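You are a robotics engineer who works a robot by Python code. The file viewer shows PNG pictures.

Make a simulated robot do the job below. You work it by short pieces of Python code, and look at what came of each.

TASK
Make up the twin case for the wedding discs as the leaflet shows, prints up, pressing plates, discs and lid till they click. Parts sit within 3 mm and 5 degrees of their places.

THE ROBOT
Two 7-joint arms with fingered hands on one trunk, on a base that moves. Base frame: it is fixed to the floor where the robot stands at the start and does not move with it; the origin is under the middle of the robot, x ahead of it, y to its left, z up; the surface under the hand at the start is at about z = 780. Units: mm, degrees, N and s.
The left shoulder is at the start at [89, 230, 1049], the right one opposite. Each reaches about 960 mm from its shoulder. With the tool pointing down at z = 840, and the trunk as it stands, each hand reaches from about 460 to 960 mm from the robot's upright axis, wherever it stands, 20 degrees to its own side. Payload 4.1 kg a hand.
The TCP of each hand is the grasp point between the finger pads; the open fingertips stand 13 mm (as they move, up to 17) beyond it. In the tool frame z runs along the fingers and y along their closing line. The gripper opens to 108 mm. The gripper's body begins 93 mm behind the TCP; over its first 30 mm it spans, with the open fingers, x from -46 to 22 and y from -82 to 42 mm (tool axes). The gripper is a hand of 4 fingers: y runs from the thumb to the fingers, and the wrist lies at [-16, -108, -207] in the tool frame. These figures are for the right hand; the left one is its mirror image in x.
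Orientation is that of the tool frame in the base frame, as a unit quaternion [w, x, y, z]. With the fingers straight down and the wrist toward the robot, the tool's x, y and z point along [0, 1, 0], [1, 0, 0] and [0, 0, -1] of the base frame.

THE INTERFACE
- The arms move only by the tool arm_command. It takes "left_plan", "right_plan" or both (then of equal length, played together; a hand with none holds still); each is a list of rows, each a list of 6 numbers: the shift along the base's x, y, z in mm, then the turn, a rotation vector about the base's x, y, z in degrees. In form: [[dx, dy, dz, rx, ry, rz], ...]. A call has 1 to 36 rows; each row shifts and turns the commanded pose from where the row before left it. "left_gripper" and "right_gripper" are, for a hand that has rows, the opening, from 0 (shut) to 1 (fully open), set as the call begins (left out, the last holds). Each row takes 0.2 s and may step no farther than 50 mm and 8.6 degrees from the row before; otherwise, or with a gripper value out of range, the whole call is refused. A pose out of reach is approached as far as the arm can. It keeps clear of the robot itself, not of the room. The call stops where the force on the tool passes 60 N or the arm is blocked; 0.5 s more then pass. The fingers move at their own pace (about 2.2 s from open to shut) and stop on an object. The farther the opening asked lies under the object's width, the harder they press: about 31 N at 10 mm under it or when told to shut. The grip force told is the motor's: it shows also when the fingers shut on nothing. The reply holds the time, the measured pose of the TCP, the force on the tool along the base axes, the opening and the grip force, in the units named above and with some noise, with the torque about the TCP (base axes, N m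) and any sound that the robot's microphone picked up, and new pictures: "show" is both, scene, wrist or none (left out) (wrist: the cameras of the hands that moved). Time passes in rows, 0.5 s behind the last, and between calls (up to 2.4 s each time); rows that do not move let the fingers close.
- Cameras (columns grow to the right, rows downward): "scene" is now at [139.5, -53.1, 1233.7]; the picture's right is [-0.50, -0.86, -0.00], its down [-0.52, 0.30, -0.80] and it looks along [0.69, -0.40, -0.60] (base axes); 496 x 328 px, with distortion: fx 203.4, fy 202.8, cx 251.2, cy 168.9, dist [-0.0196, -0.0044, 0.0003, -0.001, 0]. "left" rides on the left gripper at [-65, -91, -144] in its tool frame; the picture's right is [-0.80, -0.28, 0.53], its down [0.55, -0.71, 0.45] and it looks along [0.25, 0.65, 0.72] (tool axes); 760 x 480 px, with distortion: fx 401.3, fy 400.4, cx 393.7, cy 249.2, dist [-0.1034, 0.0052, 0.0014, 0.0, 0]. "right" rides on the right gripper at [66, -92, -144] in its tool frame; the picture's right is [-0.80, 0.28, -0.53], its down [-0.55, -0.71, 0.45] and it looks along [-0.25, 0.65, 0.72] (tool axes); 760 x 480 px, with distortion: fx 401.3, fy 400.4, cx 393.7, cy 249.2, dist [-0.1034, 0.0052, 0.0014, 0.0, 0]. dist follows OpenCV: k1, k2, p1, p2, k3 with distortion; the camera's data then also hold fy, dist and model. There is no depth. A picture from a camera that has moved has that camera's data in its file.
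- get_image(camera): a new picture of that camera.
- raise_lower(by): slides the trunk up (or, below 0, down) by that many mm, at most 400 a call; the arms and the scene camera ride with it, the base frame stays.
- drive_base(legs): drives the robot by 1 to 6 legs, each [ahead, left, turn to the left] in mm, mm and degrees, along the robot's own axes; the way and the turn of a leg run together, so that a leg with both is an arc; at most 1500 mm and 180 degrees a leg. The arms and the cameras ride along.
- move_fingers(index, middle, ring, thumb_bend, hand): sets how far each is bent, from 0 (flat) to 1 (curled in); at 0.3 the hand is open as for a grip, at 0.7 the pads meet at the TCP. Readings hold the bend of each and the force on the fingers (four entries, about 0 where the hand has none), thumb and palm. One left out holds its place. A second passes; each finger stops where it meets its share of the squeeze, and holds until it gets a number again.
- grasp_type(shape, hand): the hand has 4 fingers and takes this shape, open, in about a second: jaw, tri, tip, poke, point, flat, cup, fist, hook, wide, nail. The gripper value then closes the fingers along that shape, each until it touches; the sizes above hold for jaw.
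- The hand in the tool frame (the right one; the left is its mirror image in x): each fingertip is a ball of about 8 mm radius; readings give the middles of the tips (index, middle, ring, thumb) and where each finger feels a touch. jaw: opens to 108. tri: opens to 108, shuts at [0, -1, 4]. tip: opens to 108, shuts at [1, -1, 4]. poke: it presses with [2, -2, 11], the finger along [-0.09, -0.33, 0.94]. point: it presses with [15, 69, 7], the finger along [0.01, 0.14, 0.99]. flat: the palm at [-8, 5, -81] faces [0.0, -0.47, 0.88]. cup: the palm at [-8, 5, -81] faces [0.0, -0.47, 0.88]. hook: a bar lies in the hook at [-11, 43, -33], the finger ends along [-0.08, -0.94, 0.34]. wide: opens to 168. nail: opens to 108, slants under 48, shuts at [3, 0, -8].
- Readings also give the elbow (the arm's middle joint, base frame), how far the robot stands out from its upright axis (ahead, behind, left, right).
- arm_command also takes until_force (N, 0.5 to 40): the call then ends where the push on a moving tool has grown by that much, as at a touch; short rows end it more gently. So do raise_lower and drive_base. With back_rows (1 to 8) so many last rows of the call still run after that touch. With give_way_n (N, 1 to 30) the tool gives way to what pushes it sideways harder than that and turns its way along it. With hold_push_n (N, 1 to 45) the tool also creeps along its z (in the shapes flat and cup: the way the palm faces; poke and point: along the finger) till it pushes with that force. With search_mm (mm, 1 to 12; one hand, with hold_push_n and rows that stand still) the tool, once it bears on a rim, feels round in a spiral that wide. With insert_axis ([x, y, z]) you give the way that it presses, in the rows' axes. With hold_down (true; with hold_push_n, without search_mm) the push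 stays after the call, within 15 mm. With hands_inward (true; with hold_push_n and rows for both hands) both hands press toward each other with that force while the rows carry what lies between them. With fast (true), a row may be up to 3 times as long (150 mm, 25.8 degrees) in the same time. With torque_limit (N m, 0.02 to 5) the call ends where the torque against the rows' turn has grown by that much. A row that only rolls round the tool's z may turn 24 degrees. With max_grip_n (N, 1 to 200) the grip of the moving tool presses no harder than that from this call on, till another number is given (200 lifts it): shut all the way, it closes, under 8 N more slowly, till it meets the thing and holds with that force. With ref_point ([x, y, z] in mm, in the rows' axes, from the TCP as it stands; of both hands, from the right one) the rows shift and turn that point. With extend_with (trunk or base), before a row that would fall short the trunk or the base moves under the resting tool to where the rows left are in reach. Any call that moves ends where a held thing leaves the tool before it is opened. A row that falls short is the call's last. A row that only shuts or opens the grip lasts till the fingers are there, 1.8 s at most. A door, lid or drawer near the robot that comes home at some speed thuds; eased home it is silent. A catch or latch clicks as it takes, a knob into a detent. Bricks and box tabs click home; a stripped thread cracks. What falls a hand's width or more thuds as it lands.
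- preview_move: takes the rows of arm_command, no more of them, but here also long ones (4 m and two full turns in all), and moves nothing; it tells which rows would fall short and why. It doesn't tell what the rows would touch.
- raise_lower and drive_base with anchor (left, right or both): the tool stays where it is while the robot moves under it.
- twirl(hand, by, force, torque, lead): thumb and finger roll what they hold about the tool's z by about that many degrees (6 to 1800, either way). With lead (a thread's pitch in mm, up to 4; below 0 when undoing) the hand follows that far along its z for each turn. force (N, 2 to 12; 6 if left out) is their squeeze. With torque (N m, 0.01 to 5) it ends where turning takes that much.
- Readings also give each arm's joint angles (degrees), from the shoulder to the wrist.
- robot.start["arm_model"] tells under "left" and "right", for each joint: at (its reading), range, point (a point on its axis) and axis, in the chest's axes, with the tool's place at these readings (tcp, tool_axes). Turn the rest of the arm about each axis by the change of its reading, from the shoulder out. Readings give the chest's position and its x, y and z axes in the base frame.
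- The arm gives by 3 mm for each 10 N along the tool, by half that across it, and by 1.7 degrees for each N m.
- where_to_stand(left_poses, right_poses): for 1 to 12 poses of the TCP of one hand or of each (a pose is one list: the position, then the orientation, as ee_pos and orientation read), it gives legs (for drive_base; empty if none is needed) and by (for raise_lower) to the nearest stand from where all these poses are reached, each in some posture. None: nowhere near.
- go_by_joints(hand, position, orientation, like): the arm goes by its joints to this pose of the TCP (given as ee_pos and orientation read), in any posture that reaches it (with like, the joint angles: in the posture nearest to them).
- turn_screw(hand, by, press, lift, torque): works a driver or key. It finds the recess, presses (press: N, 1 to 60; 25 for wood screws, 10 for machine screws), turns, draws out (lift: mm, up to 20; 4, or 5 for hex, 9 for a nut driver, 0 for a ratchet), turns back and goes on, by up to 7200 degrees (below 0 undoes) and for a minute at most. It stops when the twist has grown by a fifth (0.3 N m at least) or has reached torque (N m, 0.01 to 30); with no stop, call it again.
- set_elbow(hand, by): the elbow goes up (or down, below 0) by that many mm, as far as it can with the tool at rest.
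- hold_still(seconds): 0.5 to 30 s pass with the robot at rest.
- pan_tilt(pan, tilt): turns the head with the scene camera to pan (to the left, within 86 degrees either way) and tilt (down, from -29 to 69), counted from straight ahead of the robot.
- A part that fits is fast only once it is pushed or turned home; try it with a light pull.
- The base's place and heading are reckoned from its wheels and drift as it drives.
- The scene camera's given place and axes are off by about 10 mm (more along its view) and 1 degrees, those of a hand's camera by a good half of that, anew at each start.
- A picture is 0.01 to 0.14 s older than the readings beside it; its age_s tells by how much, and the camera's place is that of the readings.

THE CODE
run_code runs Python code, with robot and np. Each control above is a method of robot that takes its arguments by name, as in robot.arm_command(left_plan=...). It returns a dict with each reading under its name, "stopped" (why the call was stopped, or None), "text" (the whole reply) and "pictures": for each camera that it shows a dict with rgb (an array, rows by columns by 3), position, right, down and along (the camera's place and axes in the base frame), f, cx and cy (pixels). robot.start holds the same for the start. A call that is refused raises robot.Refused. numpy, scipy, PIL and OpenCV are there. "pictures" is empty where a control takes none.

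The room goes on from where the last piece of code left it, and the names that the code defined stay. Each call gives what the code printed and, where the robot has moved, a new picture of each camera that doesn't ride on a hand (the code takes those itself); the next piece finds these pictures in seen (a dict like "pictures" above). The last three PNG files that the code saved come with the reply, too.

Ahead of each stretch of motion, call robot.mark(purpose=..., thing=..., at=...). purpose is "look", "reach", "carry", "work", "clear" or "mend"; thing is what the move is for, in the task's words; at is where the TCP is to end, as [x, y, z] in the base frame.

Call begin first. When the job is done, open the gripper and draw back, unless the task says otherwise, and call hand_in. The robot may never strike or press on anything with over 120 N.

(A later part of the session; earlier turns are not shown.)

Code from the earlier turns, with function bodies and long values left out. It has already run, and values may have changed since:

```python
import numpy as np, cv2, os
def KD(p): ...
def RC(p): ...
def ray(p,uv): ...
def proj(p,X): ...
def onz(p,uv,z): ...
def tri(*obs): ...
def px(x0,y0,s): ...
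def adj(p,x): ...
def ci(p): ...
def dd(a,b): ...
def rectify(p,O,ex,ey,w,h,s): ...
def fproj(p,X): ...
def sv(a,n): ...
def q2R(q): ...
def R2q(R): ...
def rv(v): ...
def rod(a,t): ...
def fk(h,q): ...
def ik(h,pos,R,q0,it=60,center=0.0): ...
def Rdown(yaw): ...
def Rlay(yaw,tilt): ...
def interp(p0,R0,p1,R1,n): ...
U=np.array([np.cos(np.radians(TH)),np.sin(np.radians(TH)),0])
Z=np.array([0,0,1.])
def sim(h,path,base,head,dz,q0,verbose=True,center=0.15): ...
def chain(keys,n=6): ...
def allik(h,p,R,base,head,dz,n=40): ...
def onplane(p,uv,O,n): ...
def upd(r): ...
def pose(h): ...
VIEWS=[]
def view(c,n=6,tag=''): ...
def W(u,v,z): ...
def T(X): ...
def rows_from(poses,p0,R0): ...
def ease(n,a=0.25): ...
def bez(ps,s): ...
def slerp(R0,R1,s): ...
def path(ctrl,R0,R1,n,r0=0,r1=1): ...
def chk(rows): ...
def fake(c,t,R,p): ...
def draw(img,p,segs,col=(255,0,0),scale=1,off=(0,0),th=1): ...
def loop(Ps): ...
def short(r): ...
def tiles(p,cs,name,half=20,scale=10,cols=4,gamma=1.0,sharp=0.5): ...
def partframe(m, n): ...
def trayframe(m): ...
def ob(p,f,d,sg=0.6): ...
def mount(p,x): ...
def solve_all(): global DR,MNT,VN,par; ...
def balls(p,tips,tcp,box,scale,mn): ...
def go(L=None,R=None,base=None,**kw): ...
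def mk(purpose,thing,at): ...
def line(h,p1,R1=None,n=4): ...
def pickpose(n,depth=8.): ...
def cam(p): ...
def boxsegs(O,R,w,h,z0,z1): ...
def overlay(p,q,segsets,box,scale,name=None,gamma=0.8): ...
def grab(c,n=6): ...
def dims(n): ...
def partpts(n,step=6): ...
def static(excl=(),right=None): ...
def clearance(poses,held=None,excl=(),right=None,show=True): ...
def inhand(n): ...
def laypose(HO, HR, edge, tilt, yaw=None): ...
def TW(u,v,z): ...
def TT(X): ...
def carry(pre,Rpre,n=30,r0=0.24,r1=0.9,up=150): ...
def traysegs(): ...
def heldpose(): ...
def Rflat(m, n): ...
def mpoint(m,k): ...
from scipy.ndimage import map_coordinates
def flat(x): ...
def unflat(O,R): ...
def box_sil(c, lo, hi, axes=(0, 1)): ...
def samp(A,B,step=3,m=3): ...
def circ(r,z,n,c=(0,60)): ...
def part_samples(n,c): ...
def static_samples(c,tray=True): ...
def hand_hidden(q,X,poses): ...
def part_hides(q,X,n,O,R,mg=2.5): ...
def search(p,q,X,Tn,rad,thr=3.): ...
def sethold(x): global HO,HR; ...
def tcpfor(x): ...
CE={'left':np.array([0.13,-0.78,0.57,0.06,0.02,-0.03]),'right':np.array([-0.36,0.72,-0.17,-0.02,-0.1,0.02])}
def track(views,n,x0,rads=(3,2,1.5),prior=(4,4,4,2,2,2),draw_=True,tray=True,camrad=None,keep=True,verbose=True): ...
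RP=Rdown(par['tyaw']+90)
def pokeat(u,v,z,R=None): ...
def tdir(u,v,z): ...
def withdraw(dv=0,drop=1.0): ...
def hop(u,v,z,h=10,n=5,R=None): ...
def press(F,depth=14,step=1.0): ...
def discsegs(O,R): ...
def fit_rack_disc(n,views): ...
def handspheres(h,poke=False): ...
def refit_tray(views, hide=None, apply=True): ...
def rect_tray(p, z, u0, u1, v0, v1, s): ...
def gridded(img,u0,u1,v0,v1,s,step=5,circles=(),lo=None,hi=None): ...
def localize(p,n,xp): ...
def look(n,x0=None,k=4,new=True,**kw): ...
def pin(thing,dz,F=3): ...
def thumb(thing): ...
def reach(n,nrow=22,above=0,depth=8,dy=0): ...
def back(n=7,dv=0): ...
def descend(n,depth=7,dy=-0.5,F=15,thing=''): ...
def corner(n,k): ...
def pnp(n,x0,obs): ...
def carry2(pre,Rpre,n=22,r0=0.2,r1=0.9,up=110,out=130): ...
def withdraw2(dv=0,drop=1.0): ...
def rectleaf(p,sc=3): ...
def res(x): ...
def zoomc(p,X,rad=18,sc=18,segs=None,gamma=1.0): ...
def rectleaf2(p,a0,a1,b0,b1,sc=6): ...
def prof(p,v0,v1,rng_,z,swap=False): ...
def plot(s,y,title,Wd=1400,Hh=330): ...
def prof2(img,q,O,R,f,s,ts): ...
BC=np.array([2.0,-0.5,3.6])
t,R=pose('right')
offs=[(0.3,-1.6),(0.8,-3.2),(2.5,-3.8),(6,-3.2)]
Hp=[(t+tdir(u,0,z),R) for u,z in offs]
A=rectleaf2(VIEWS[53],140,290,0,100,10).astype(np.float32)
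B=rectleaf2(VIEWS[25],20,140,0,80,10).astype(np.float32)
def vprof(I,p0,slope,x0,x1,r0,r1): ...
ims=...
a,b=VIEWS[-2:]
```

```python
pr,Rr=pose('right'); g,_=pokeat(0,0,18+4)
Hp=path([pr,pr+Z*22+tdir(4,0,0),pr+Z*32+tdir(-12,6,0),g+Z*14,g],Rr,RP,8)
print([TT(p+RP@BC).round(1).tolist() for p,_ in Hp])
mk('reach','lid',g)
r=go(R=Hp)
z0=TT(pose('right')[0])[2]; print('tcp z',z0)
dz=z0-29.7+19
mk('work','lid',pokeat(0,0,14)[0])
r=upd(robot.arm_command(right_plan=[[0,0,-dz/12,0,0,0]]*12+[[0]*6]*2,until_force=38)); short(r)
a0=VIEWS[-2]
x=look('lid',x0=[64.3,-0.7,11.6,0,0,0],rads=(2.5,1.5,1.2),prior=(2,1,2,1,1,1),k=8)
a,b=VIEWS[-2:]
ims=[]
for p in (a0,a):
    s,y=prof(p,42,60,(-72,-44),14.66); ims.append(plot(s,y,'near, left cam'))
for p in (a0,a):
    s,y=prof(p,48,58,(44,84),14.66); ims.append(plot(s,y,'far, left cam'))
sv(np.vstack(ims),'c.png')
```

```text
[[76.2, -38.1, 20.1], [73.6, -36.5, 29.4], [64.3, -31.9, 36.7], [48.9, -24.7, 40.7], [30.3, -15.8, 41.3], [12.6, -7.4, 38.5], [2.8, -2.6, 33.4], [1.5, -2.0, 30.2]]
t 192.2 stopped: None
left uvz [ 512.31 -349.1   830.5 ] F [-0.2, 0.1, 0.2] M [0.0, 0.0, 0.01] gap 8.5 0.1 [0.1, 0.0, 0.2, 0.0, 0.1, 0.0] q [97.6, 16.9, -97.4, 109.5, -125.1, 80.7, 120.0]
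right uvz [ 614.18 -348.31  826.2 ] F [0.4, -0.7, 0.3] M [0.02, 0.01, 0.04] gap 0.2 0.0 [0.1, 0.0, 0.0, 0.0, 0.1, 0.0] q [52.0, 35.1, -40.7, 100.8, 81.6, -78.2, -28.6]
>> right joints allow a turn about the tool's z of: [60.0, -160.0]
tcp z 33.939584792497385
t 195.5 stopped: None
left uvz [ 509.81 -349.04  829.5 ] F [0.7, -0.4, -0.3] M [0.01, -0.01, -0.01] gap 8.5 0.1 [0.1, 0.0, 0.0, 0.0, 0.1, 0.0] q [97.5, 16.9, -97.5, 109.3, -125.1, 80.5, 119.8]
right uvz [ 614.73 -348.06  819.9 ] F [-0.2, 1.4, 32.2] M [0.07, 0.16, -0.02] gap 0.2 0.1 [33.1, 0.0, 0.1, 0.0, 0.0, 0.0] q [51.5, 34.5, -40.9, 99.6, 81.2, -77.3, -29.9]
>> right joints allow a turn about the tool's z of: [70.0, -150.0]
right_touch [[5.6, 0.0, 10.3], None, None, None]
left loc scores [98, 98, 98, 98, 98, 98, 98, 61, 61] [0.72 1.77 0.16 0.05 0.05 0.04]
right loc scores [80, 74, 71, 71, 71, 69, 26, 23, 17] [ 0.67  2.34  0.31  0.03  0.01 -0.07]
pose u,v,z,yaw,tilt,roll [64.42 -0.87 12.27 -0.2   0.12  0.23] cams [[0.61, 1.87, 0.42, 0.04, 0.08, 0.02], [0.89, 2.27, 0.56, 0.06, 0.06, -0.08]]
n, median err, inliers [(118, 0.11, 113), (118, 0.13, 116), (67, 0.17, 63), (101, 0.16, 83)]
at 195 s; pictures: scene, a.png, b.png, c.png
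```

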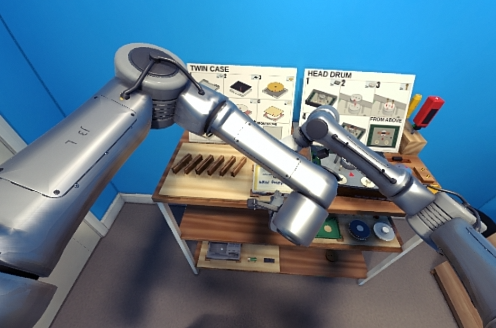

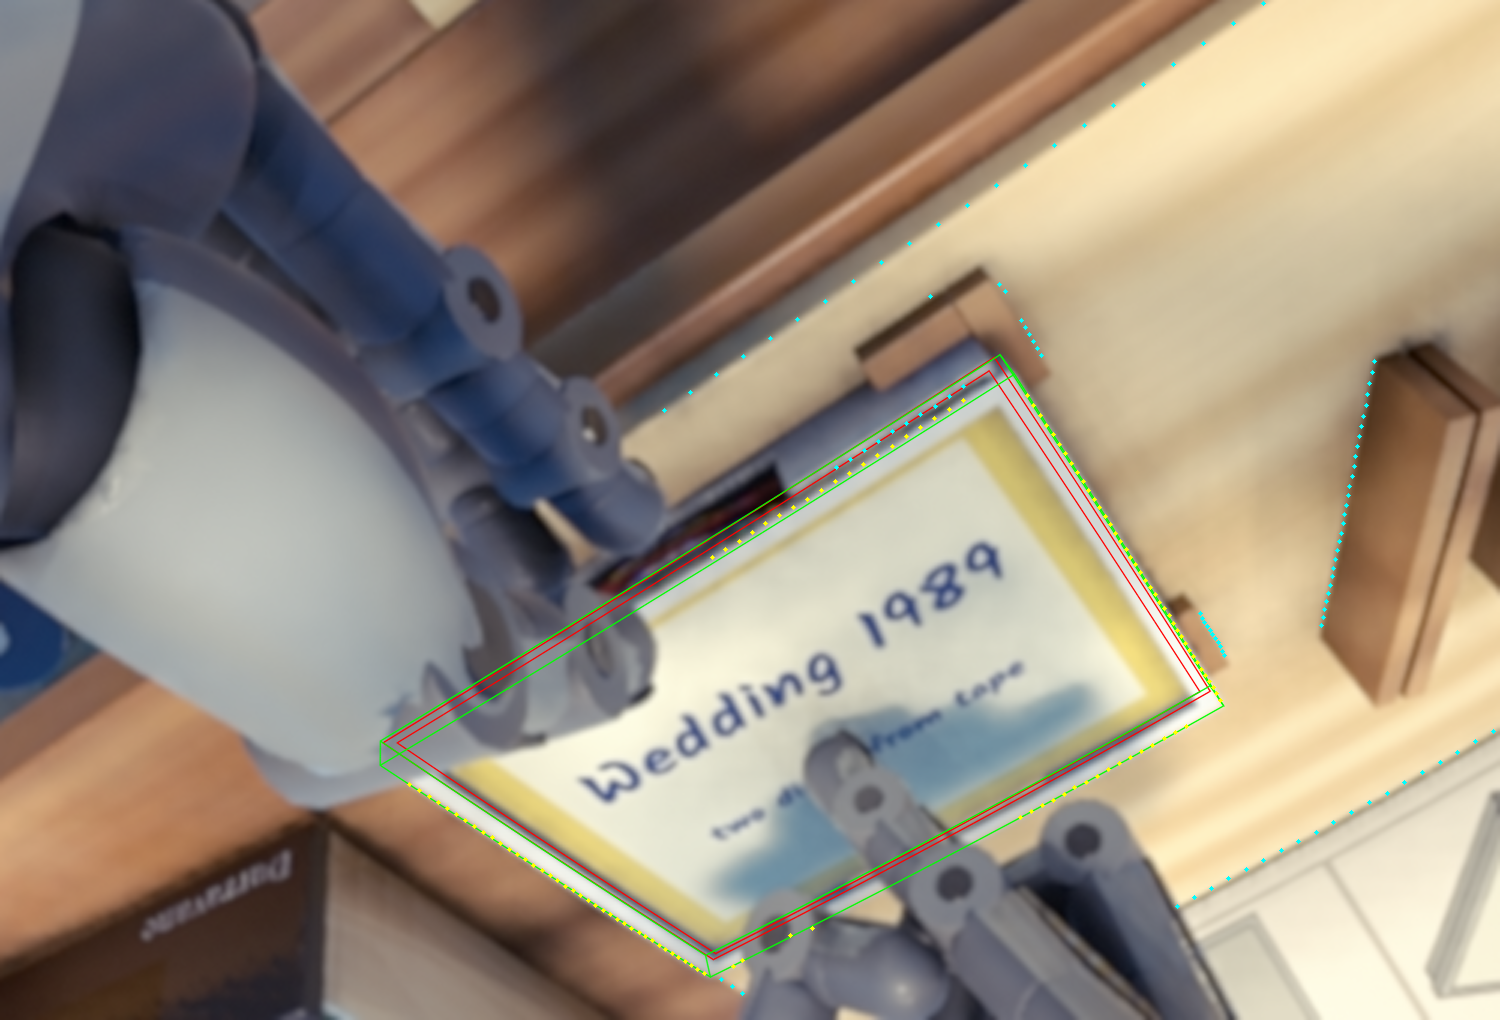

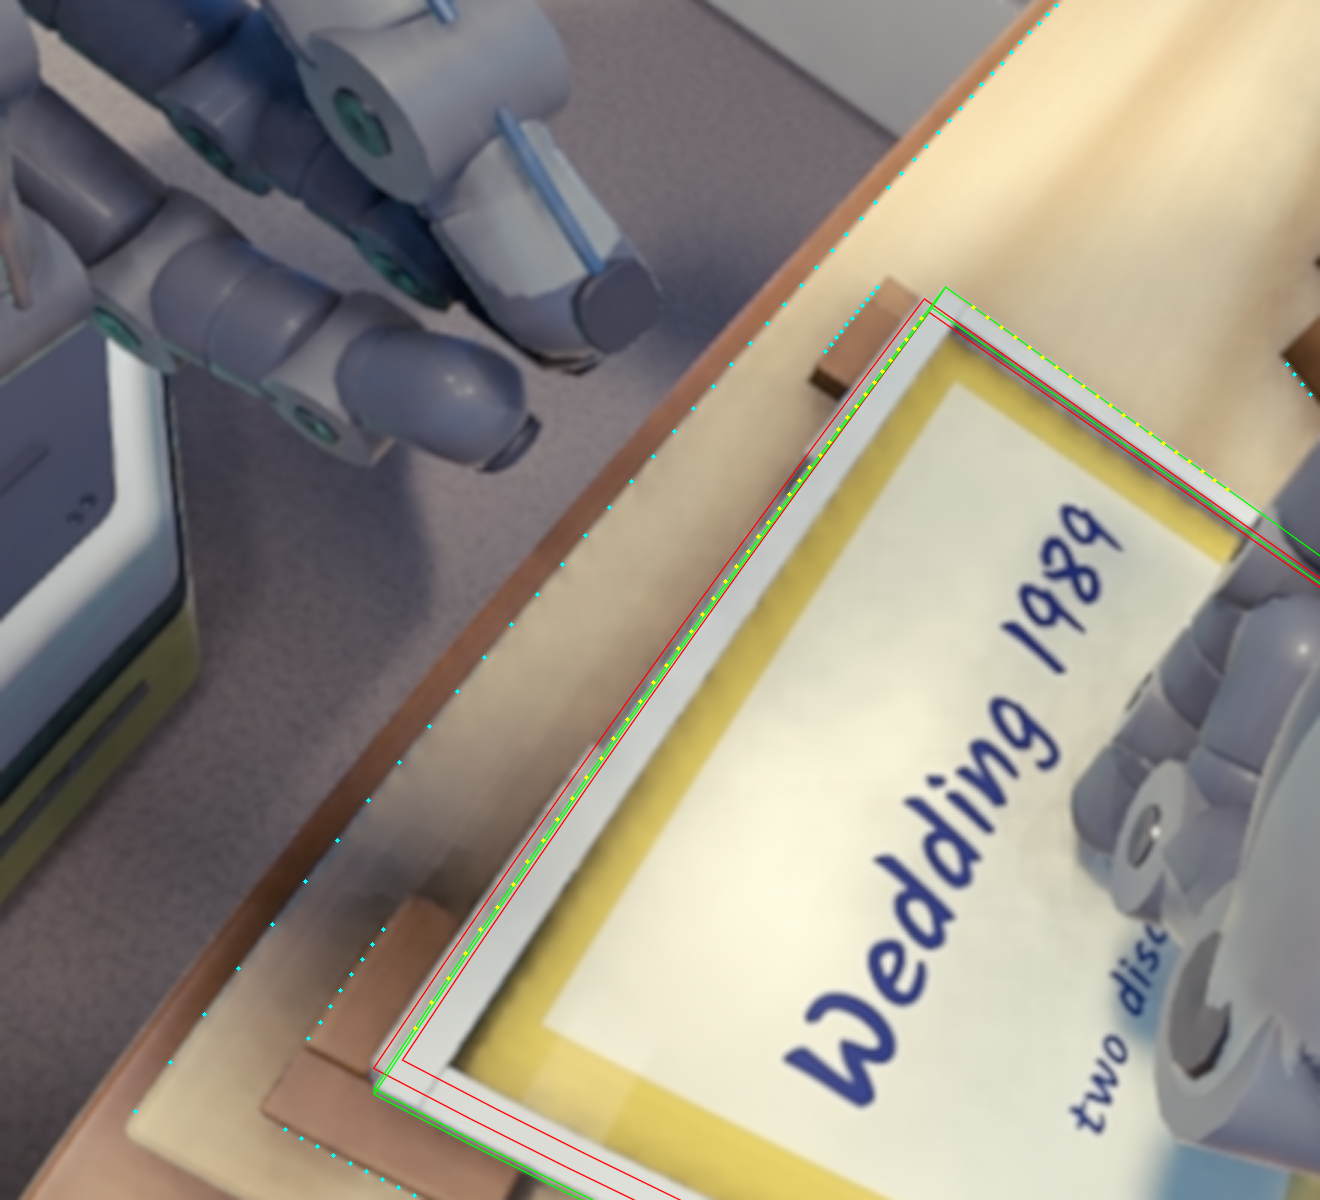

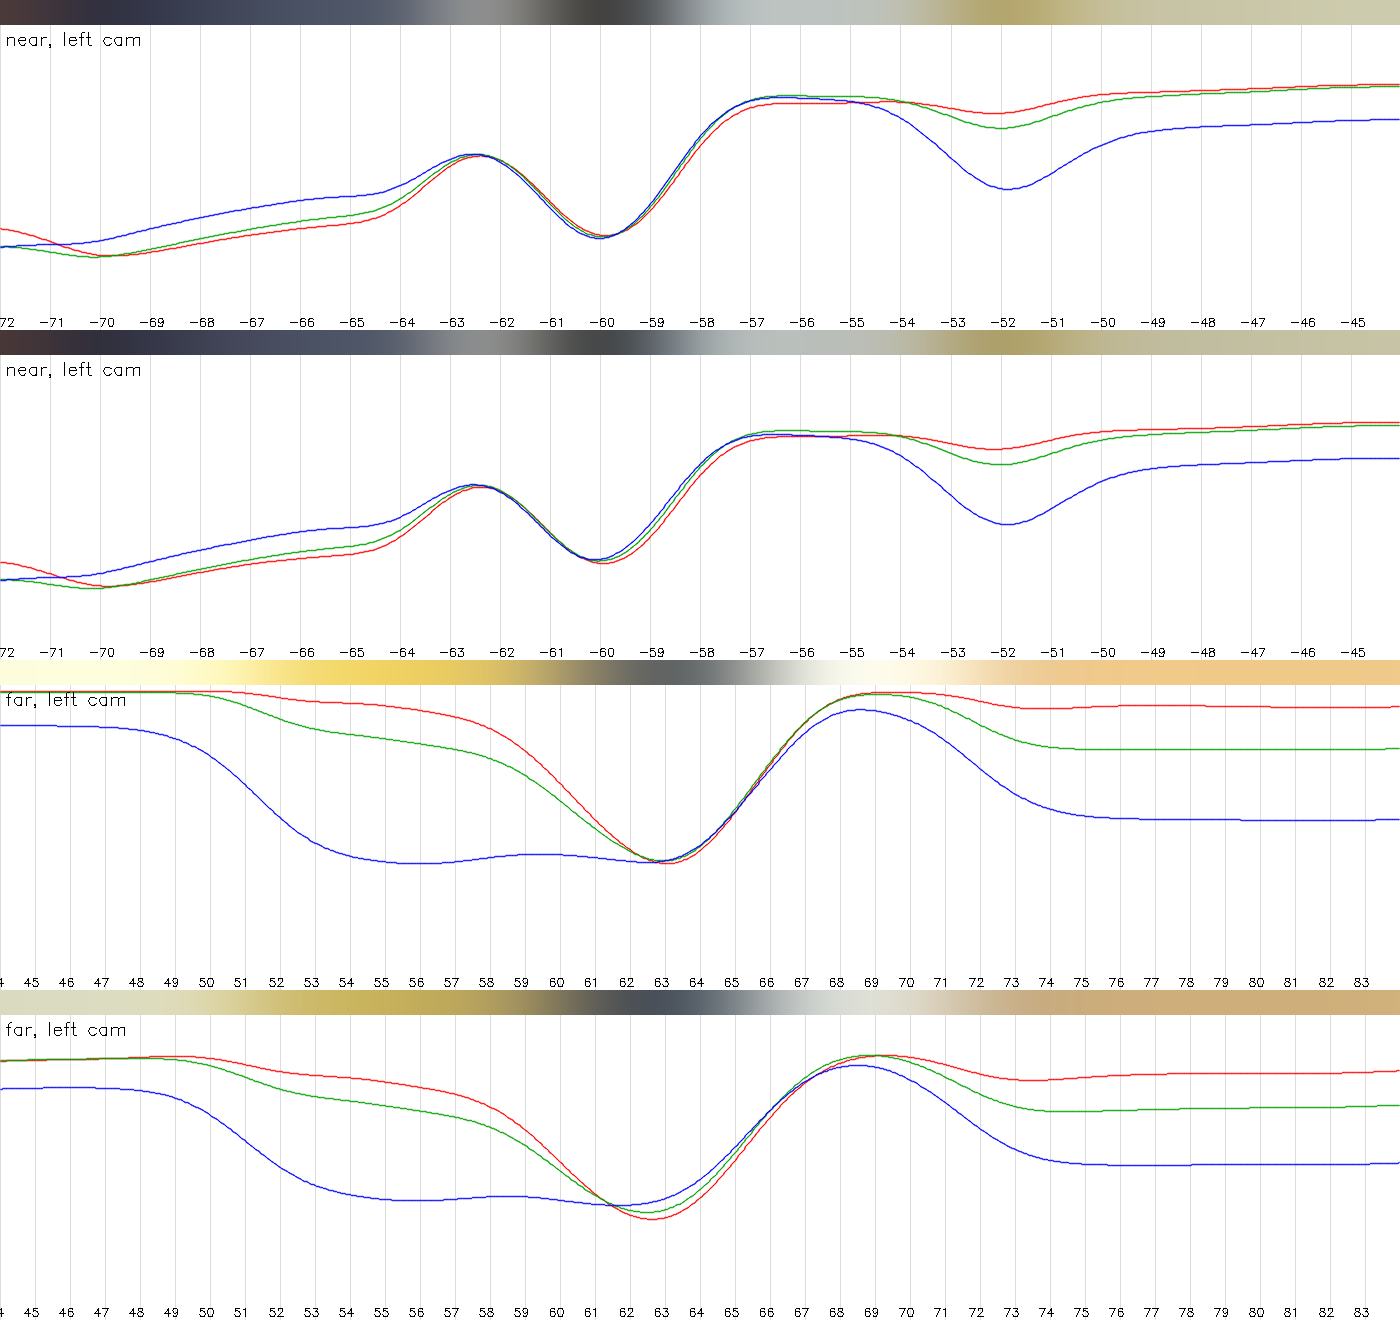

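```python
pr,Rr=pose('right'); pl,Rl=pose('left')
gR=W(675,-420,945); gL=W(470,-250,945)
Rp_=path([pr+Z*17,pr+Z*80,gR+Z*17],Rr,RP,8); Rp_=[(pr+Z*17,Rr)]+Rp_
Lp=path([pl,pl+Z*70-U*20,gL],Rl,Rl,9)
rowsL=rows_from(Lp,pl,Rl); rowsR=rows_from(Rp_,pr,Rr); print(chk(rowsL),chk(rowsR))
print(robot.preview_move(left_plan=rowsL,right_plan=rowsR)['text'][:200])
clearance(Lp,right=Rp_)
mk('clear','twin case',gR)
r=go(Lp,Rp_,left_gripper=0.7,right_gripper=0.7)
a=view('left',10,'final'); b=view('right',10,'final'); s=view('scene',6,'final')
sv(cv2.resize(np.asarray(a['rgb']).astype(np.uint8),None,fx=2,fy=2,interpolation=cv2.INTER_CUBIC),'a.png')
sv(cv2.resize(np.asarray(b['rgb']).astype(np.uint8),None,fx=2,fy=2,interpolation=cv2.INTER_CUBIC),'b.png')
sv(cv2.resize(np.asarray(s['rgb']).astype(np.uint8),None,fx=3,fy=3,interpolation=cv2.INTER_CUBIC),'c.png')
```

```text
(9, np.float64(25.5), np.float64(0.0)) (9, np.float64(28.2), np.float64(0.1))
every row is in reach
left fingertips at the last pose, as now bent (base frame): [[397.0, -355.0, 942.0], [392.0, -372.0, 940.0], [319.0, -373.0, 971.0], [398.0, -366.0, 962.0]]
right fingertips at t
0 [508.0, -349.0, 837.0] hand 29 board right 76
1 [503.0, -346.0, 851.0] hand 44 board right 80
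2 [498.0, -340.0, 869.0] hand 62 board right 87
3 [493.0, -331.0, 885.0] hand 80 board right 99
4 [487.0, -317.0, 901.0] hand 96 board right 116
5 [482.0, -300.0, 916.0] hand 112 board right 142
6 [476.0, -279.0, 930.0] hand 126 board right 175
7 [472.0, -260.0, 940.0] hand 138 board right 210
8 [470.0, -250.0, 945.0] hand 143 board right 228
t 197.9 stopped: None
left uvz [ 471.55 -250.7   946.7 ] F [0.0, 0.3, 0.0] M [-0.02, 0.01, 0.0] gap 78.6 0.1 [0.1, 0.0, 0.1, 0.1, 0.1, 0.0] q [106.4, 36.2, -90.8, 131.4, -114.8, 84.4, 120.1]
right uvz [ 674.78 -423.79  946.5 ] F [-0.3, -0.5, 0.6] M [0.02, 0.03, 0.01] gap 0.2 0.0 [0.1, 0.0, 0.0, 0.1, 0.0, 0.1] q [63.4, 40.4, -33.2, 88.4, 94.2, -89.0, -35.8]
>> left joints allow a turn about the tool's z of: [100.0, -50.0]
>> right joints allow a turn about the tool's z of: [200.0, -130.0]
at 198 s; pictures: scene, a.png, b.png, c.png
```

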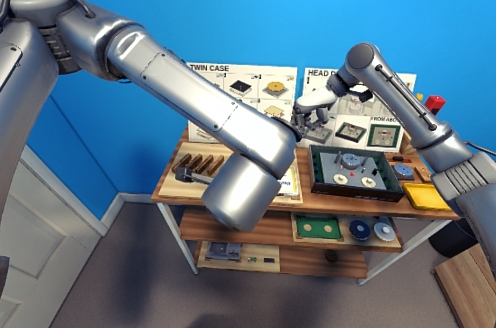

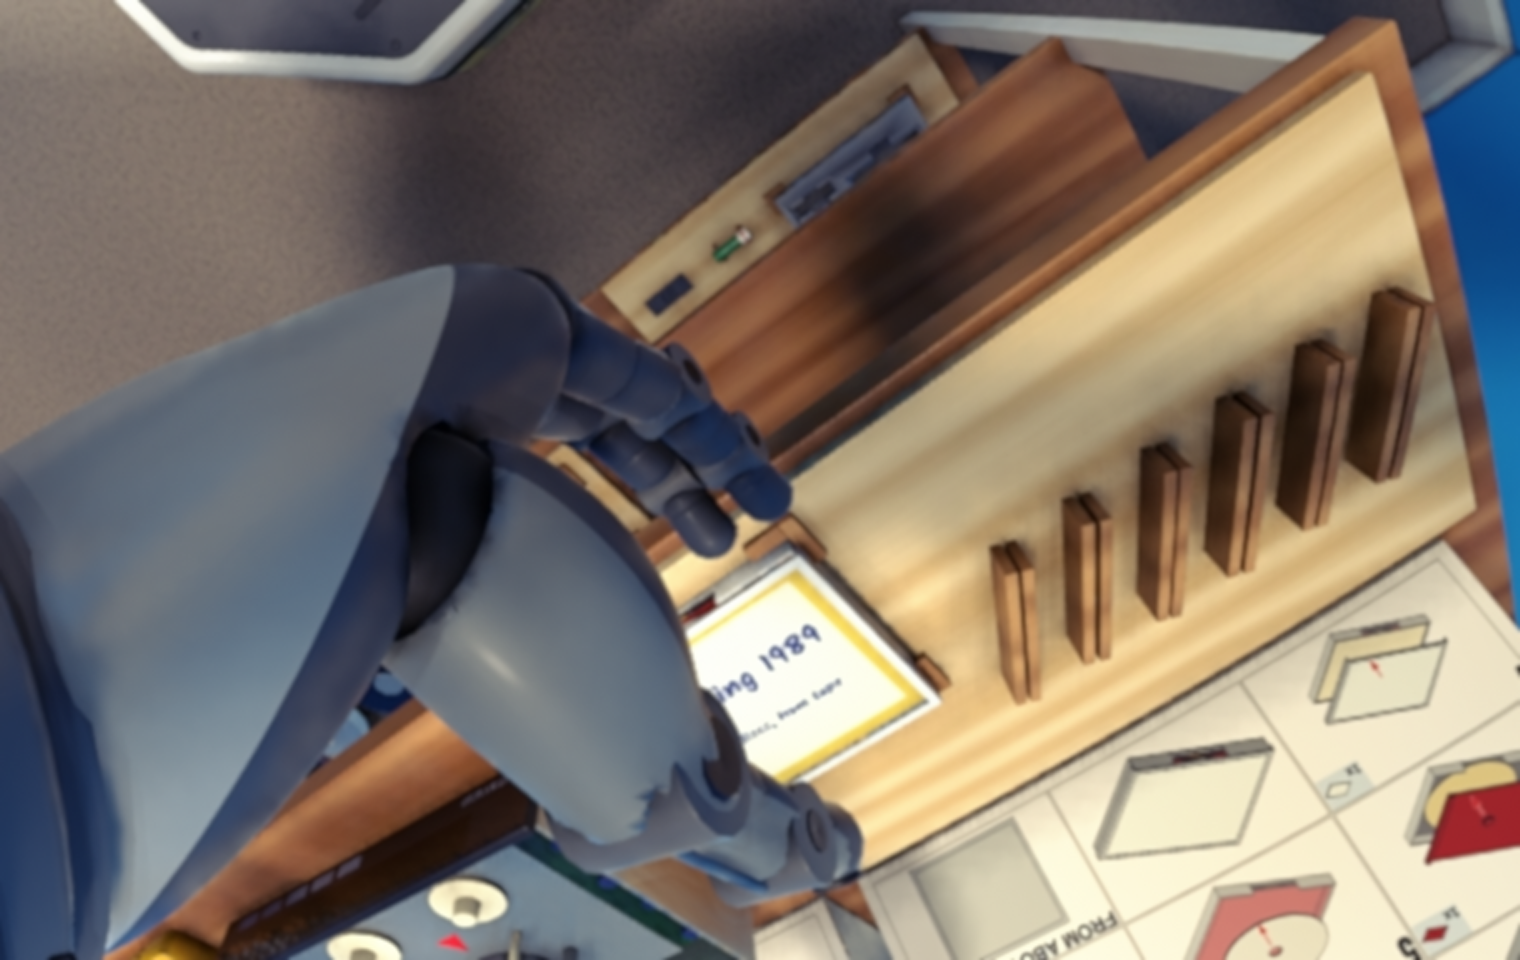

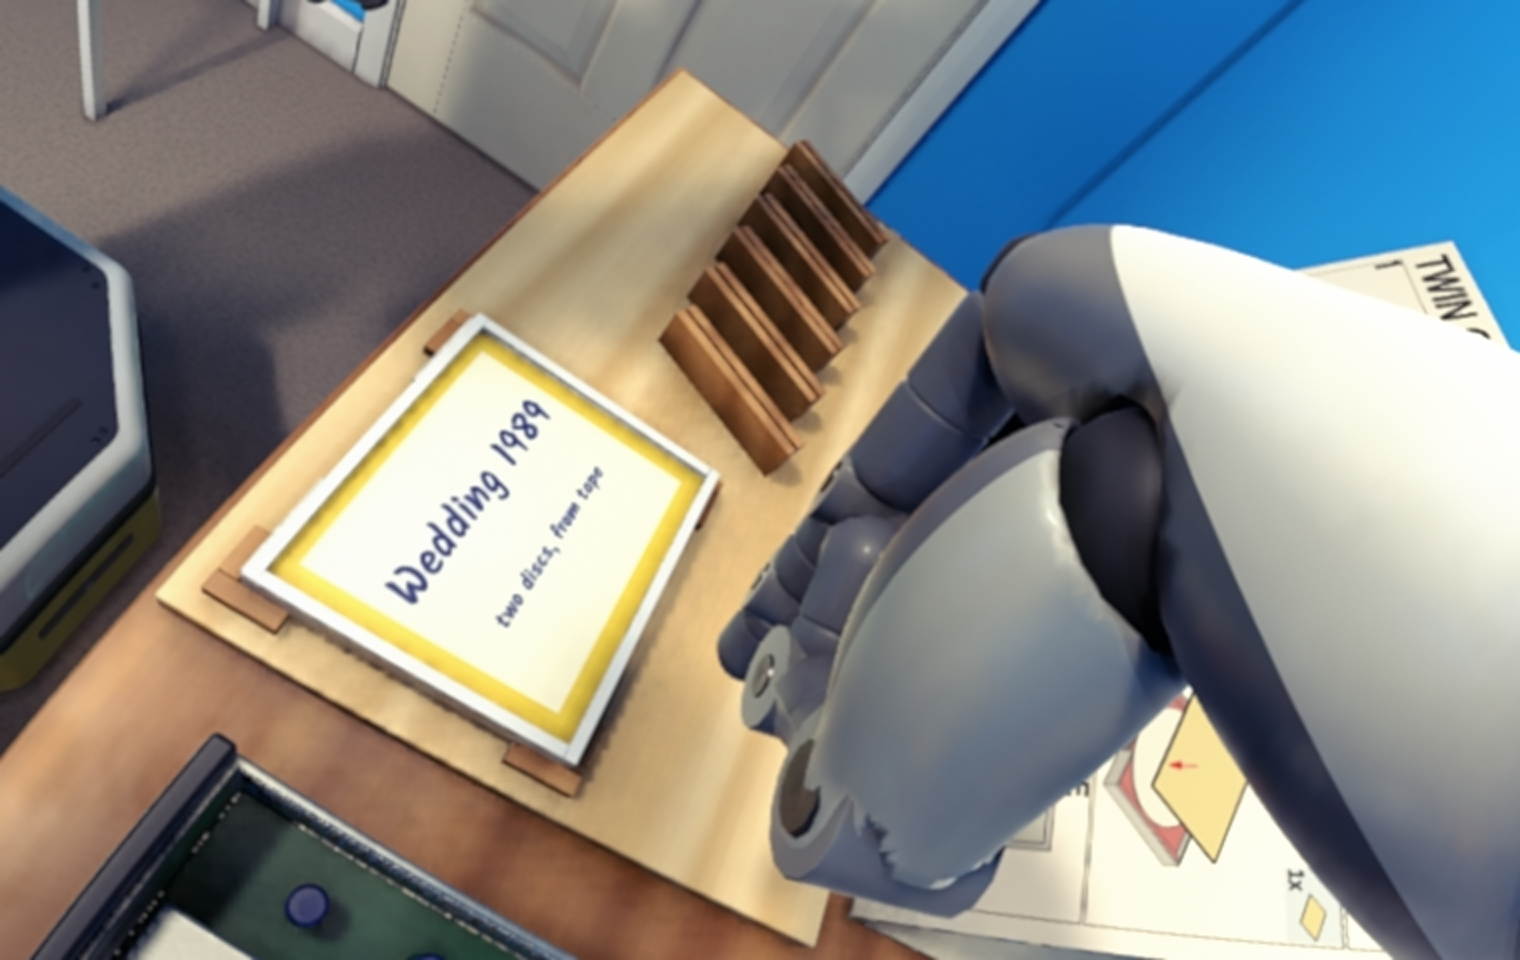

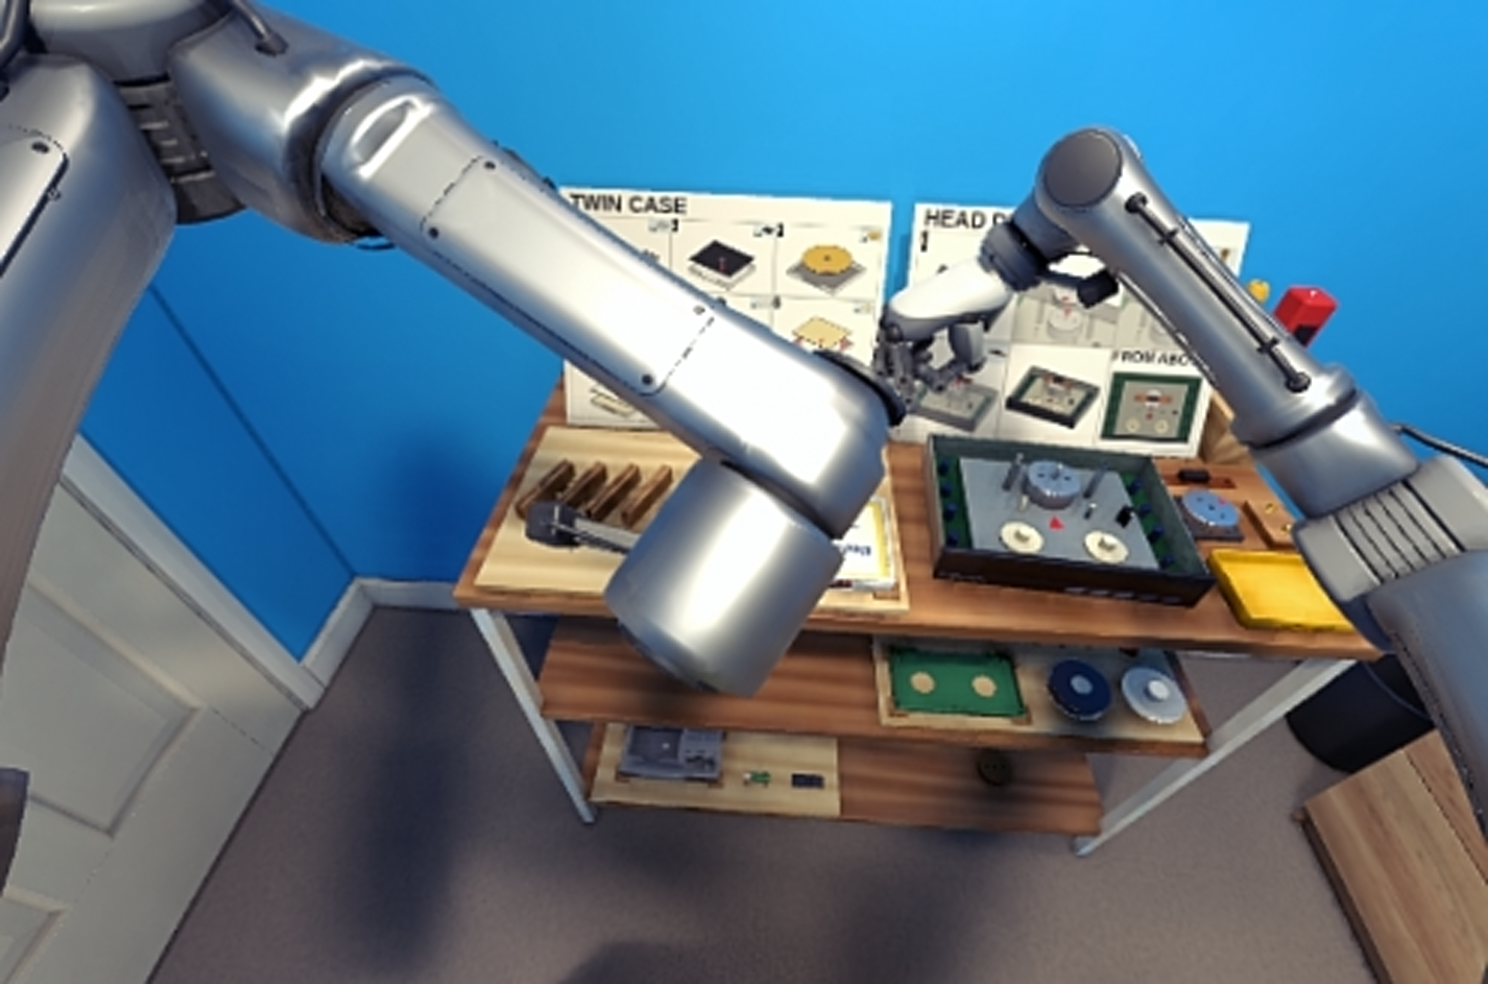

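```python
def edges(p,z,rng_,t0,t1,swap):
    s,y=prof(p,t0,t1,rng_,z,swap); g=np.linalg.norm(np.gradient(y,s,axis=0),axis=1)
    k=[i for i in range(2,len(s)-2) if g[i]>g[i-1] and g[i]>=g[i+1] and g[i]>12]
    return [(round(s[i],2),int(g[i])) for i in k]
b88=VIEWS[88]; b=VIEWS[-2]
for p,n,xp in ((b88,None,[63,0,12,0,0,0]),(b,'lid',[64.4,-0.7,12.3,0,0,0])):
    localize(p,n,np.array(xp,float)); p['fit']=adj(cam(p),CE['right']); print(p['tag'],TT(p['fit']['position']))
for p,zs in ((b88,(13.9,14.66)),(b,(13.9,17.75))):
    print('--',p['tag'])
    for z in zs:
        print('z',z)
        print('  near',edges(p,z,(-68,-46),-52,-36,False)); print('  far ',edges(p,z,(46,70),-52,-36,False))
        print('  right',edges(p,z,(-78,-55),-20,20,True)); print('  left',edges(p,z,(55,78),-20,20,True))
```

```text
right loc scores [242, 242, 210, 209, 208, 208, 184, 162, 138] [ 0.02  2.31 -0.41  0.03  0.03  0.05]
hover card in [  27.28 -120.5   222.09]
right loc scores [175, 175, 175, 175, 175, 174, 174, 174, 174] [ 0.21  0.5   0.52  0.01  0.03 -0.07]
final [   8.02 -160.75  297.88]
-- hover card in
z 13.9
  near [(np.float64(-63.5), 83), (np.float64(-61.45), 244), (np.float64(-59.5), 252), (np.float64(-50.2), 76)]
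  far  [(np.float64(51.8), 86), (np.float64(60.5), 81), (np.float64(61.4), 107), (np.float64(63.2), 173), (np.float64(69.1), 36)]
  right [(np.float64(-73.95), 75), (np.float64(-72.25), 27), (np.float64(-70.8), 184), (np.float64(-68.95), 213), (np.float64(-68.05), 180), (np.float64(-59.2), 87)]
  left [(np.float64(59.65), 50), (np.float64(68.1), 51), (np.float64(72.1), 40)]
z 14.66
  near [(np.float64(-63.15), 83), (np.float64(-61.15), 245), (np.float64(-59.2), 252), (np.float64(-49.9), 76)]
  far  [(np.float64(51.7), 86), (np.float64(60.4), 81), (np.float64(61.3), 107), (np.float64(63.05), 173), (np.float64(68.95), 36)]
  right [(np.float64(-74.1), 75), (np.float64(-72.45), 27), (np.float64(-71.0), 184), (np.float64(-69.15), 214), (np.float64(-68.25), 180), (np.float64(-59.4), 88)]
  left [(np.float64(58.95), 50), (np.float64(67.45), 51), (np.float64(71.35), 40)]
-- final
z 13.9
  near [(np.float64(-63.45), 61), (np.float64(-57.4), 158), (np.float64(-54.35), 49), (np.float64(-50.35), 66)]
  far  [(np.float64(51.9), 69), (np.float64(55.7), 13), (np.float64(60.75), 81), (np.float64(66.3), 171), (np.float64(68.0), 25)]
  right [(np.float64(-76.8), 82), (np.float64(-74.75), 25), (np.float64(-71.95), 177), (np.float64(-66.75), 89), (np.float64(-59.1), 62)]
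  left [(np.float64(60.2), 49), (np.float64(64.5), 12), (np.float64(68.3), 25), (np.float64(71.5), 87), (np.float64(76.6), 47)]
z 17.75
  near [(np.float64(-62.45), 61), (np.float64(-56.5), 159), (np.float64(-53.5), 49), (np.float64(-49.55), 66)]
  far  [(np.float64(51.3), 69), (np.float64(55.0), 13), (np.float64(60.05), 81), (np.float64(65.5), 173), (np.float64(67.2), 25)]
  right [(np.float64(-75.9), 25), (np.float64(-73.15), 179), (np.float64(-68.05), 90), (np.float64(-60.5), 63)]
  left [(np.float64(57.2), 50), (np.float64(61.45), 12), (np.float64(65.2), 26), (np.float64(68.35), 88), (np.float64(73.4), 48)]
at 198 s; pictures: none, as the robot has not moved
```

```python
mk('clear','twin case',pose('right')[0])
r=upd(robot.grasp_type(shape='jaw',hand='right')); short(r)
b=view('right',6,'end'); sv(cv2.resize(np.asarray(b['rgb']).astype(np.uint8),None,fx=2,fy=2,interpolation=cv2.INTER_CUBIC),'a.png')
```

```text
t 198.8 stopped: None
left uvz [ 471.58 -250.79  946.5 ] F [-0.7, -0.8, -0.6] M [0.01, 0.0, 0.01] gap 78.6 0.0 [0.1, 0.0, 0.0, 0.0, 0.1, 0.1] q [106.4, 36.1, -90.8, 131.3, -114.8, 84.5, 120.1]
right uvz [ 674.66 -423.72  946.1 ] F [-1.6, -0.1, 0.1] M [0.02, 0.03, -0.02] gap 102.1 0.0 [0.0, 0.0, 0.0, 0.1, 0.0, 0.1] q [63.4, 40.4, -33.2, 88.5, 94.1, -89.0, -35.7]
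at 199 s; pictures: scene, a.png
```

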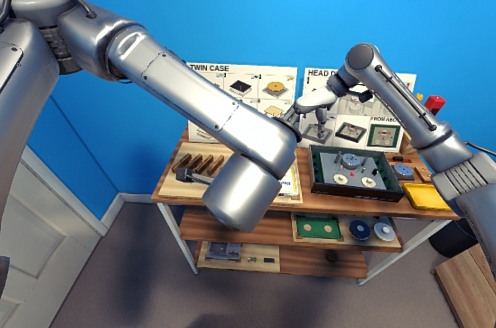

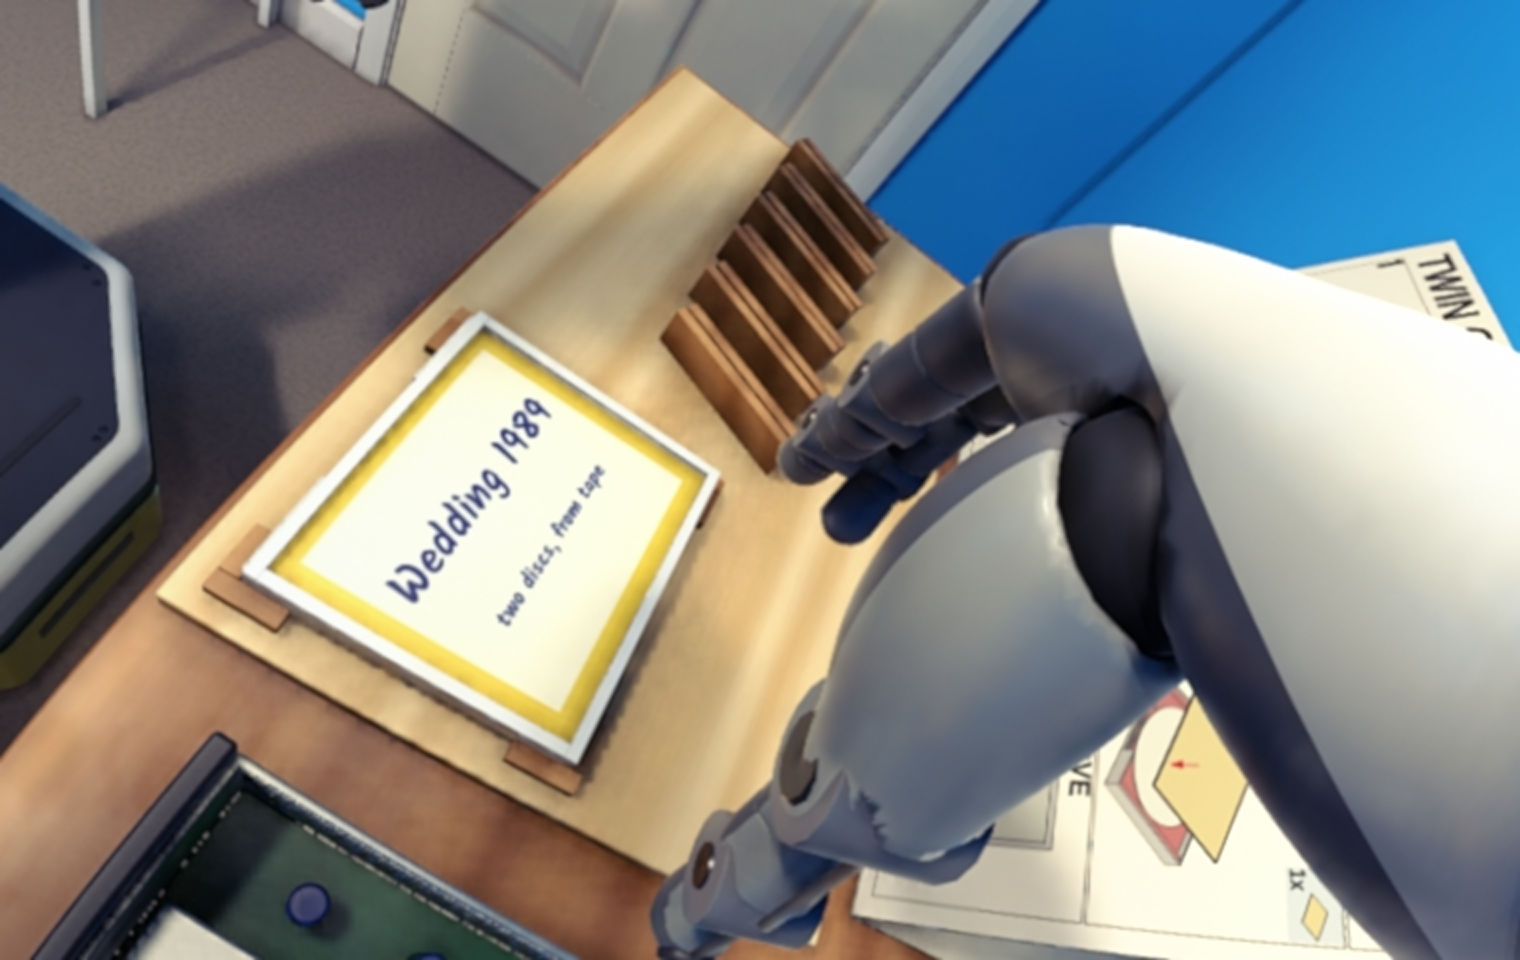

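Request:
hand_in()

```text
Handed in.
```

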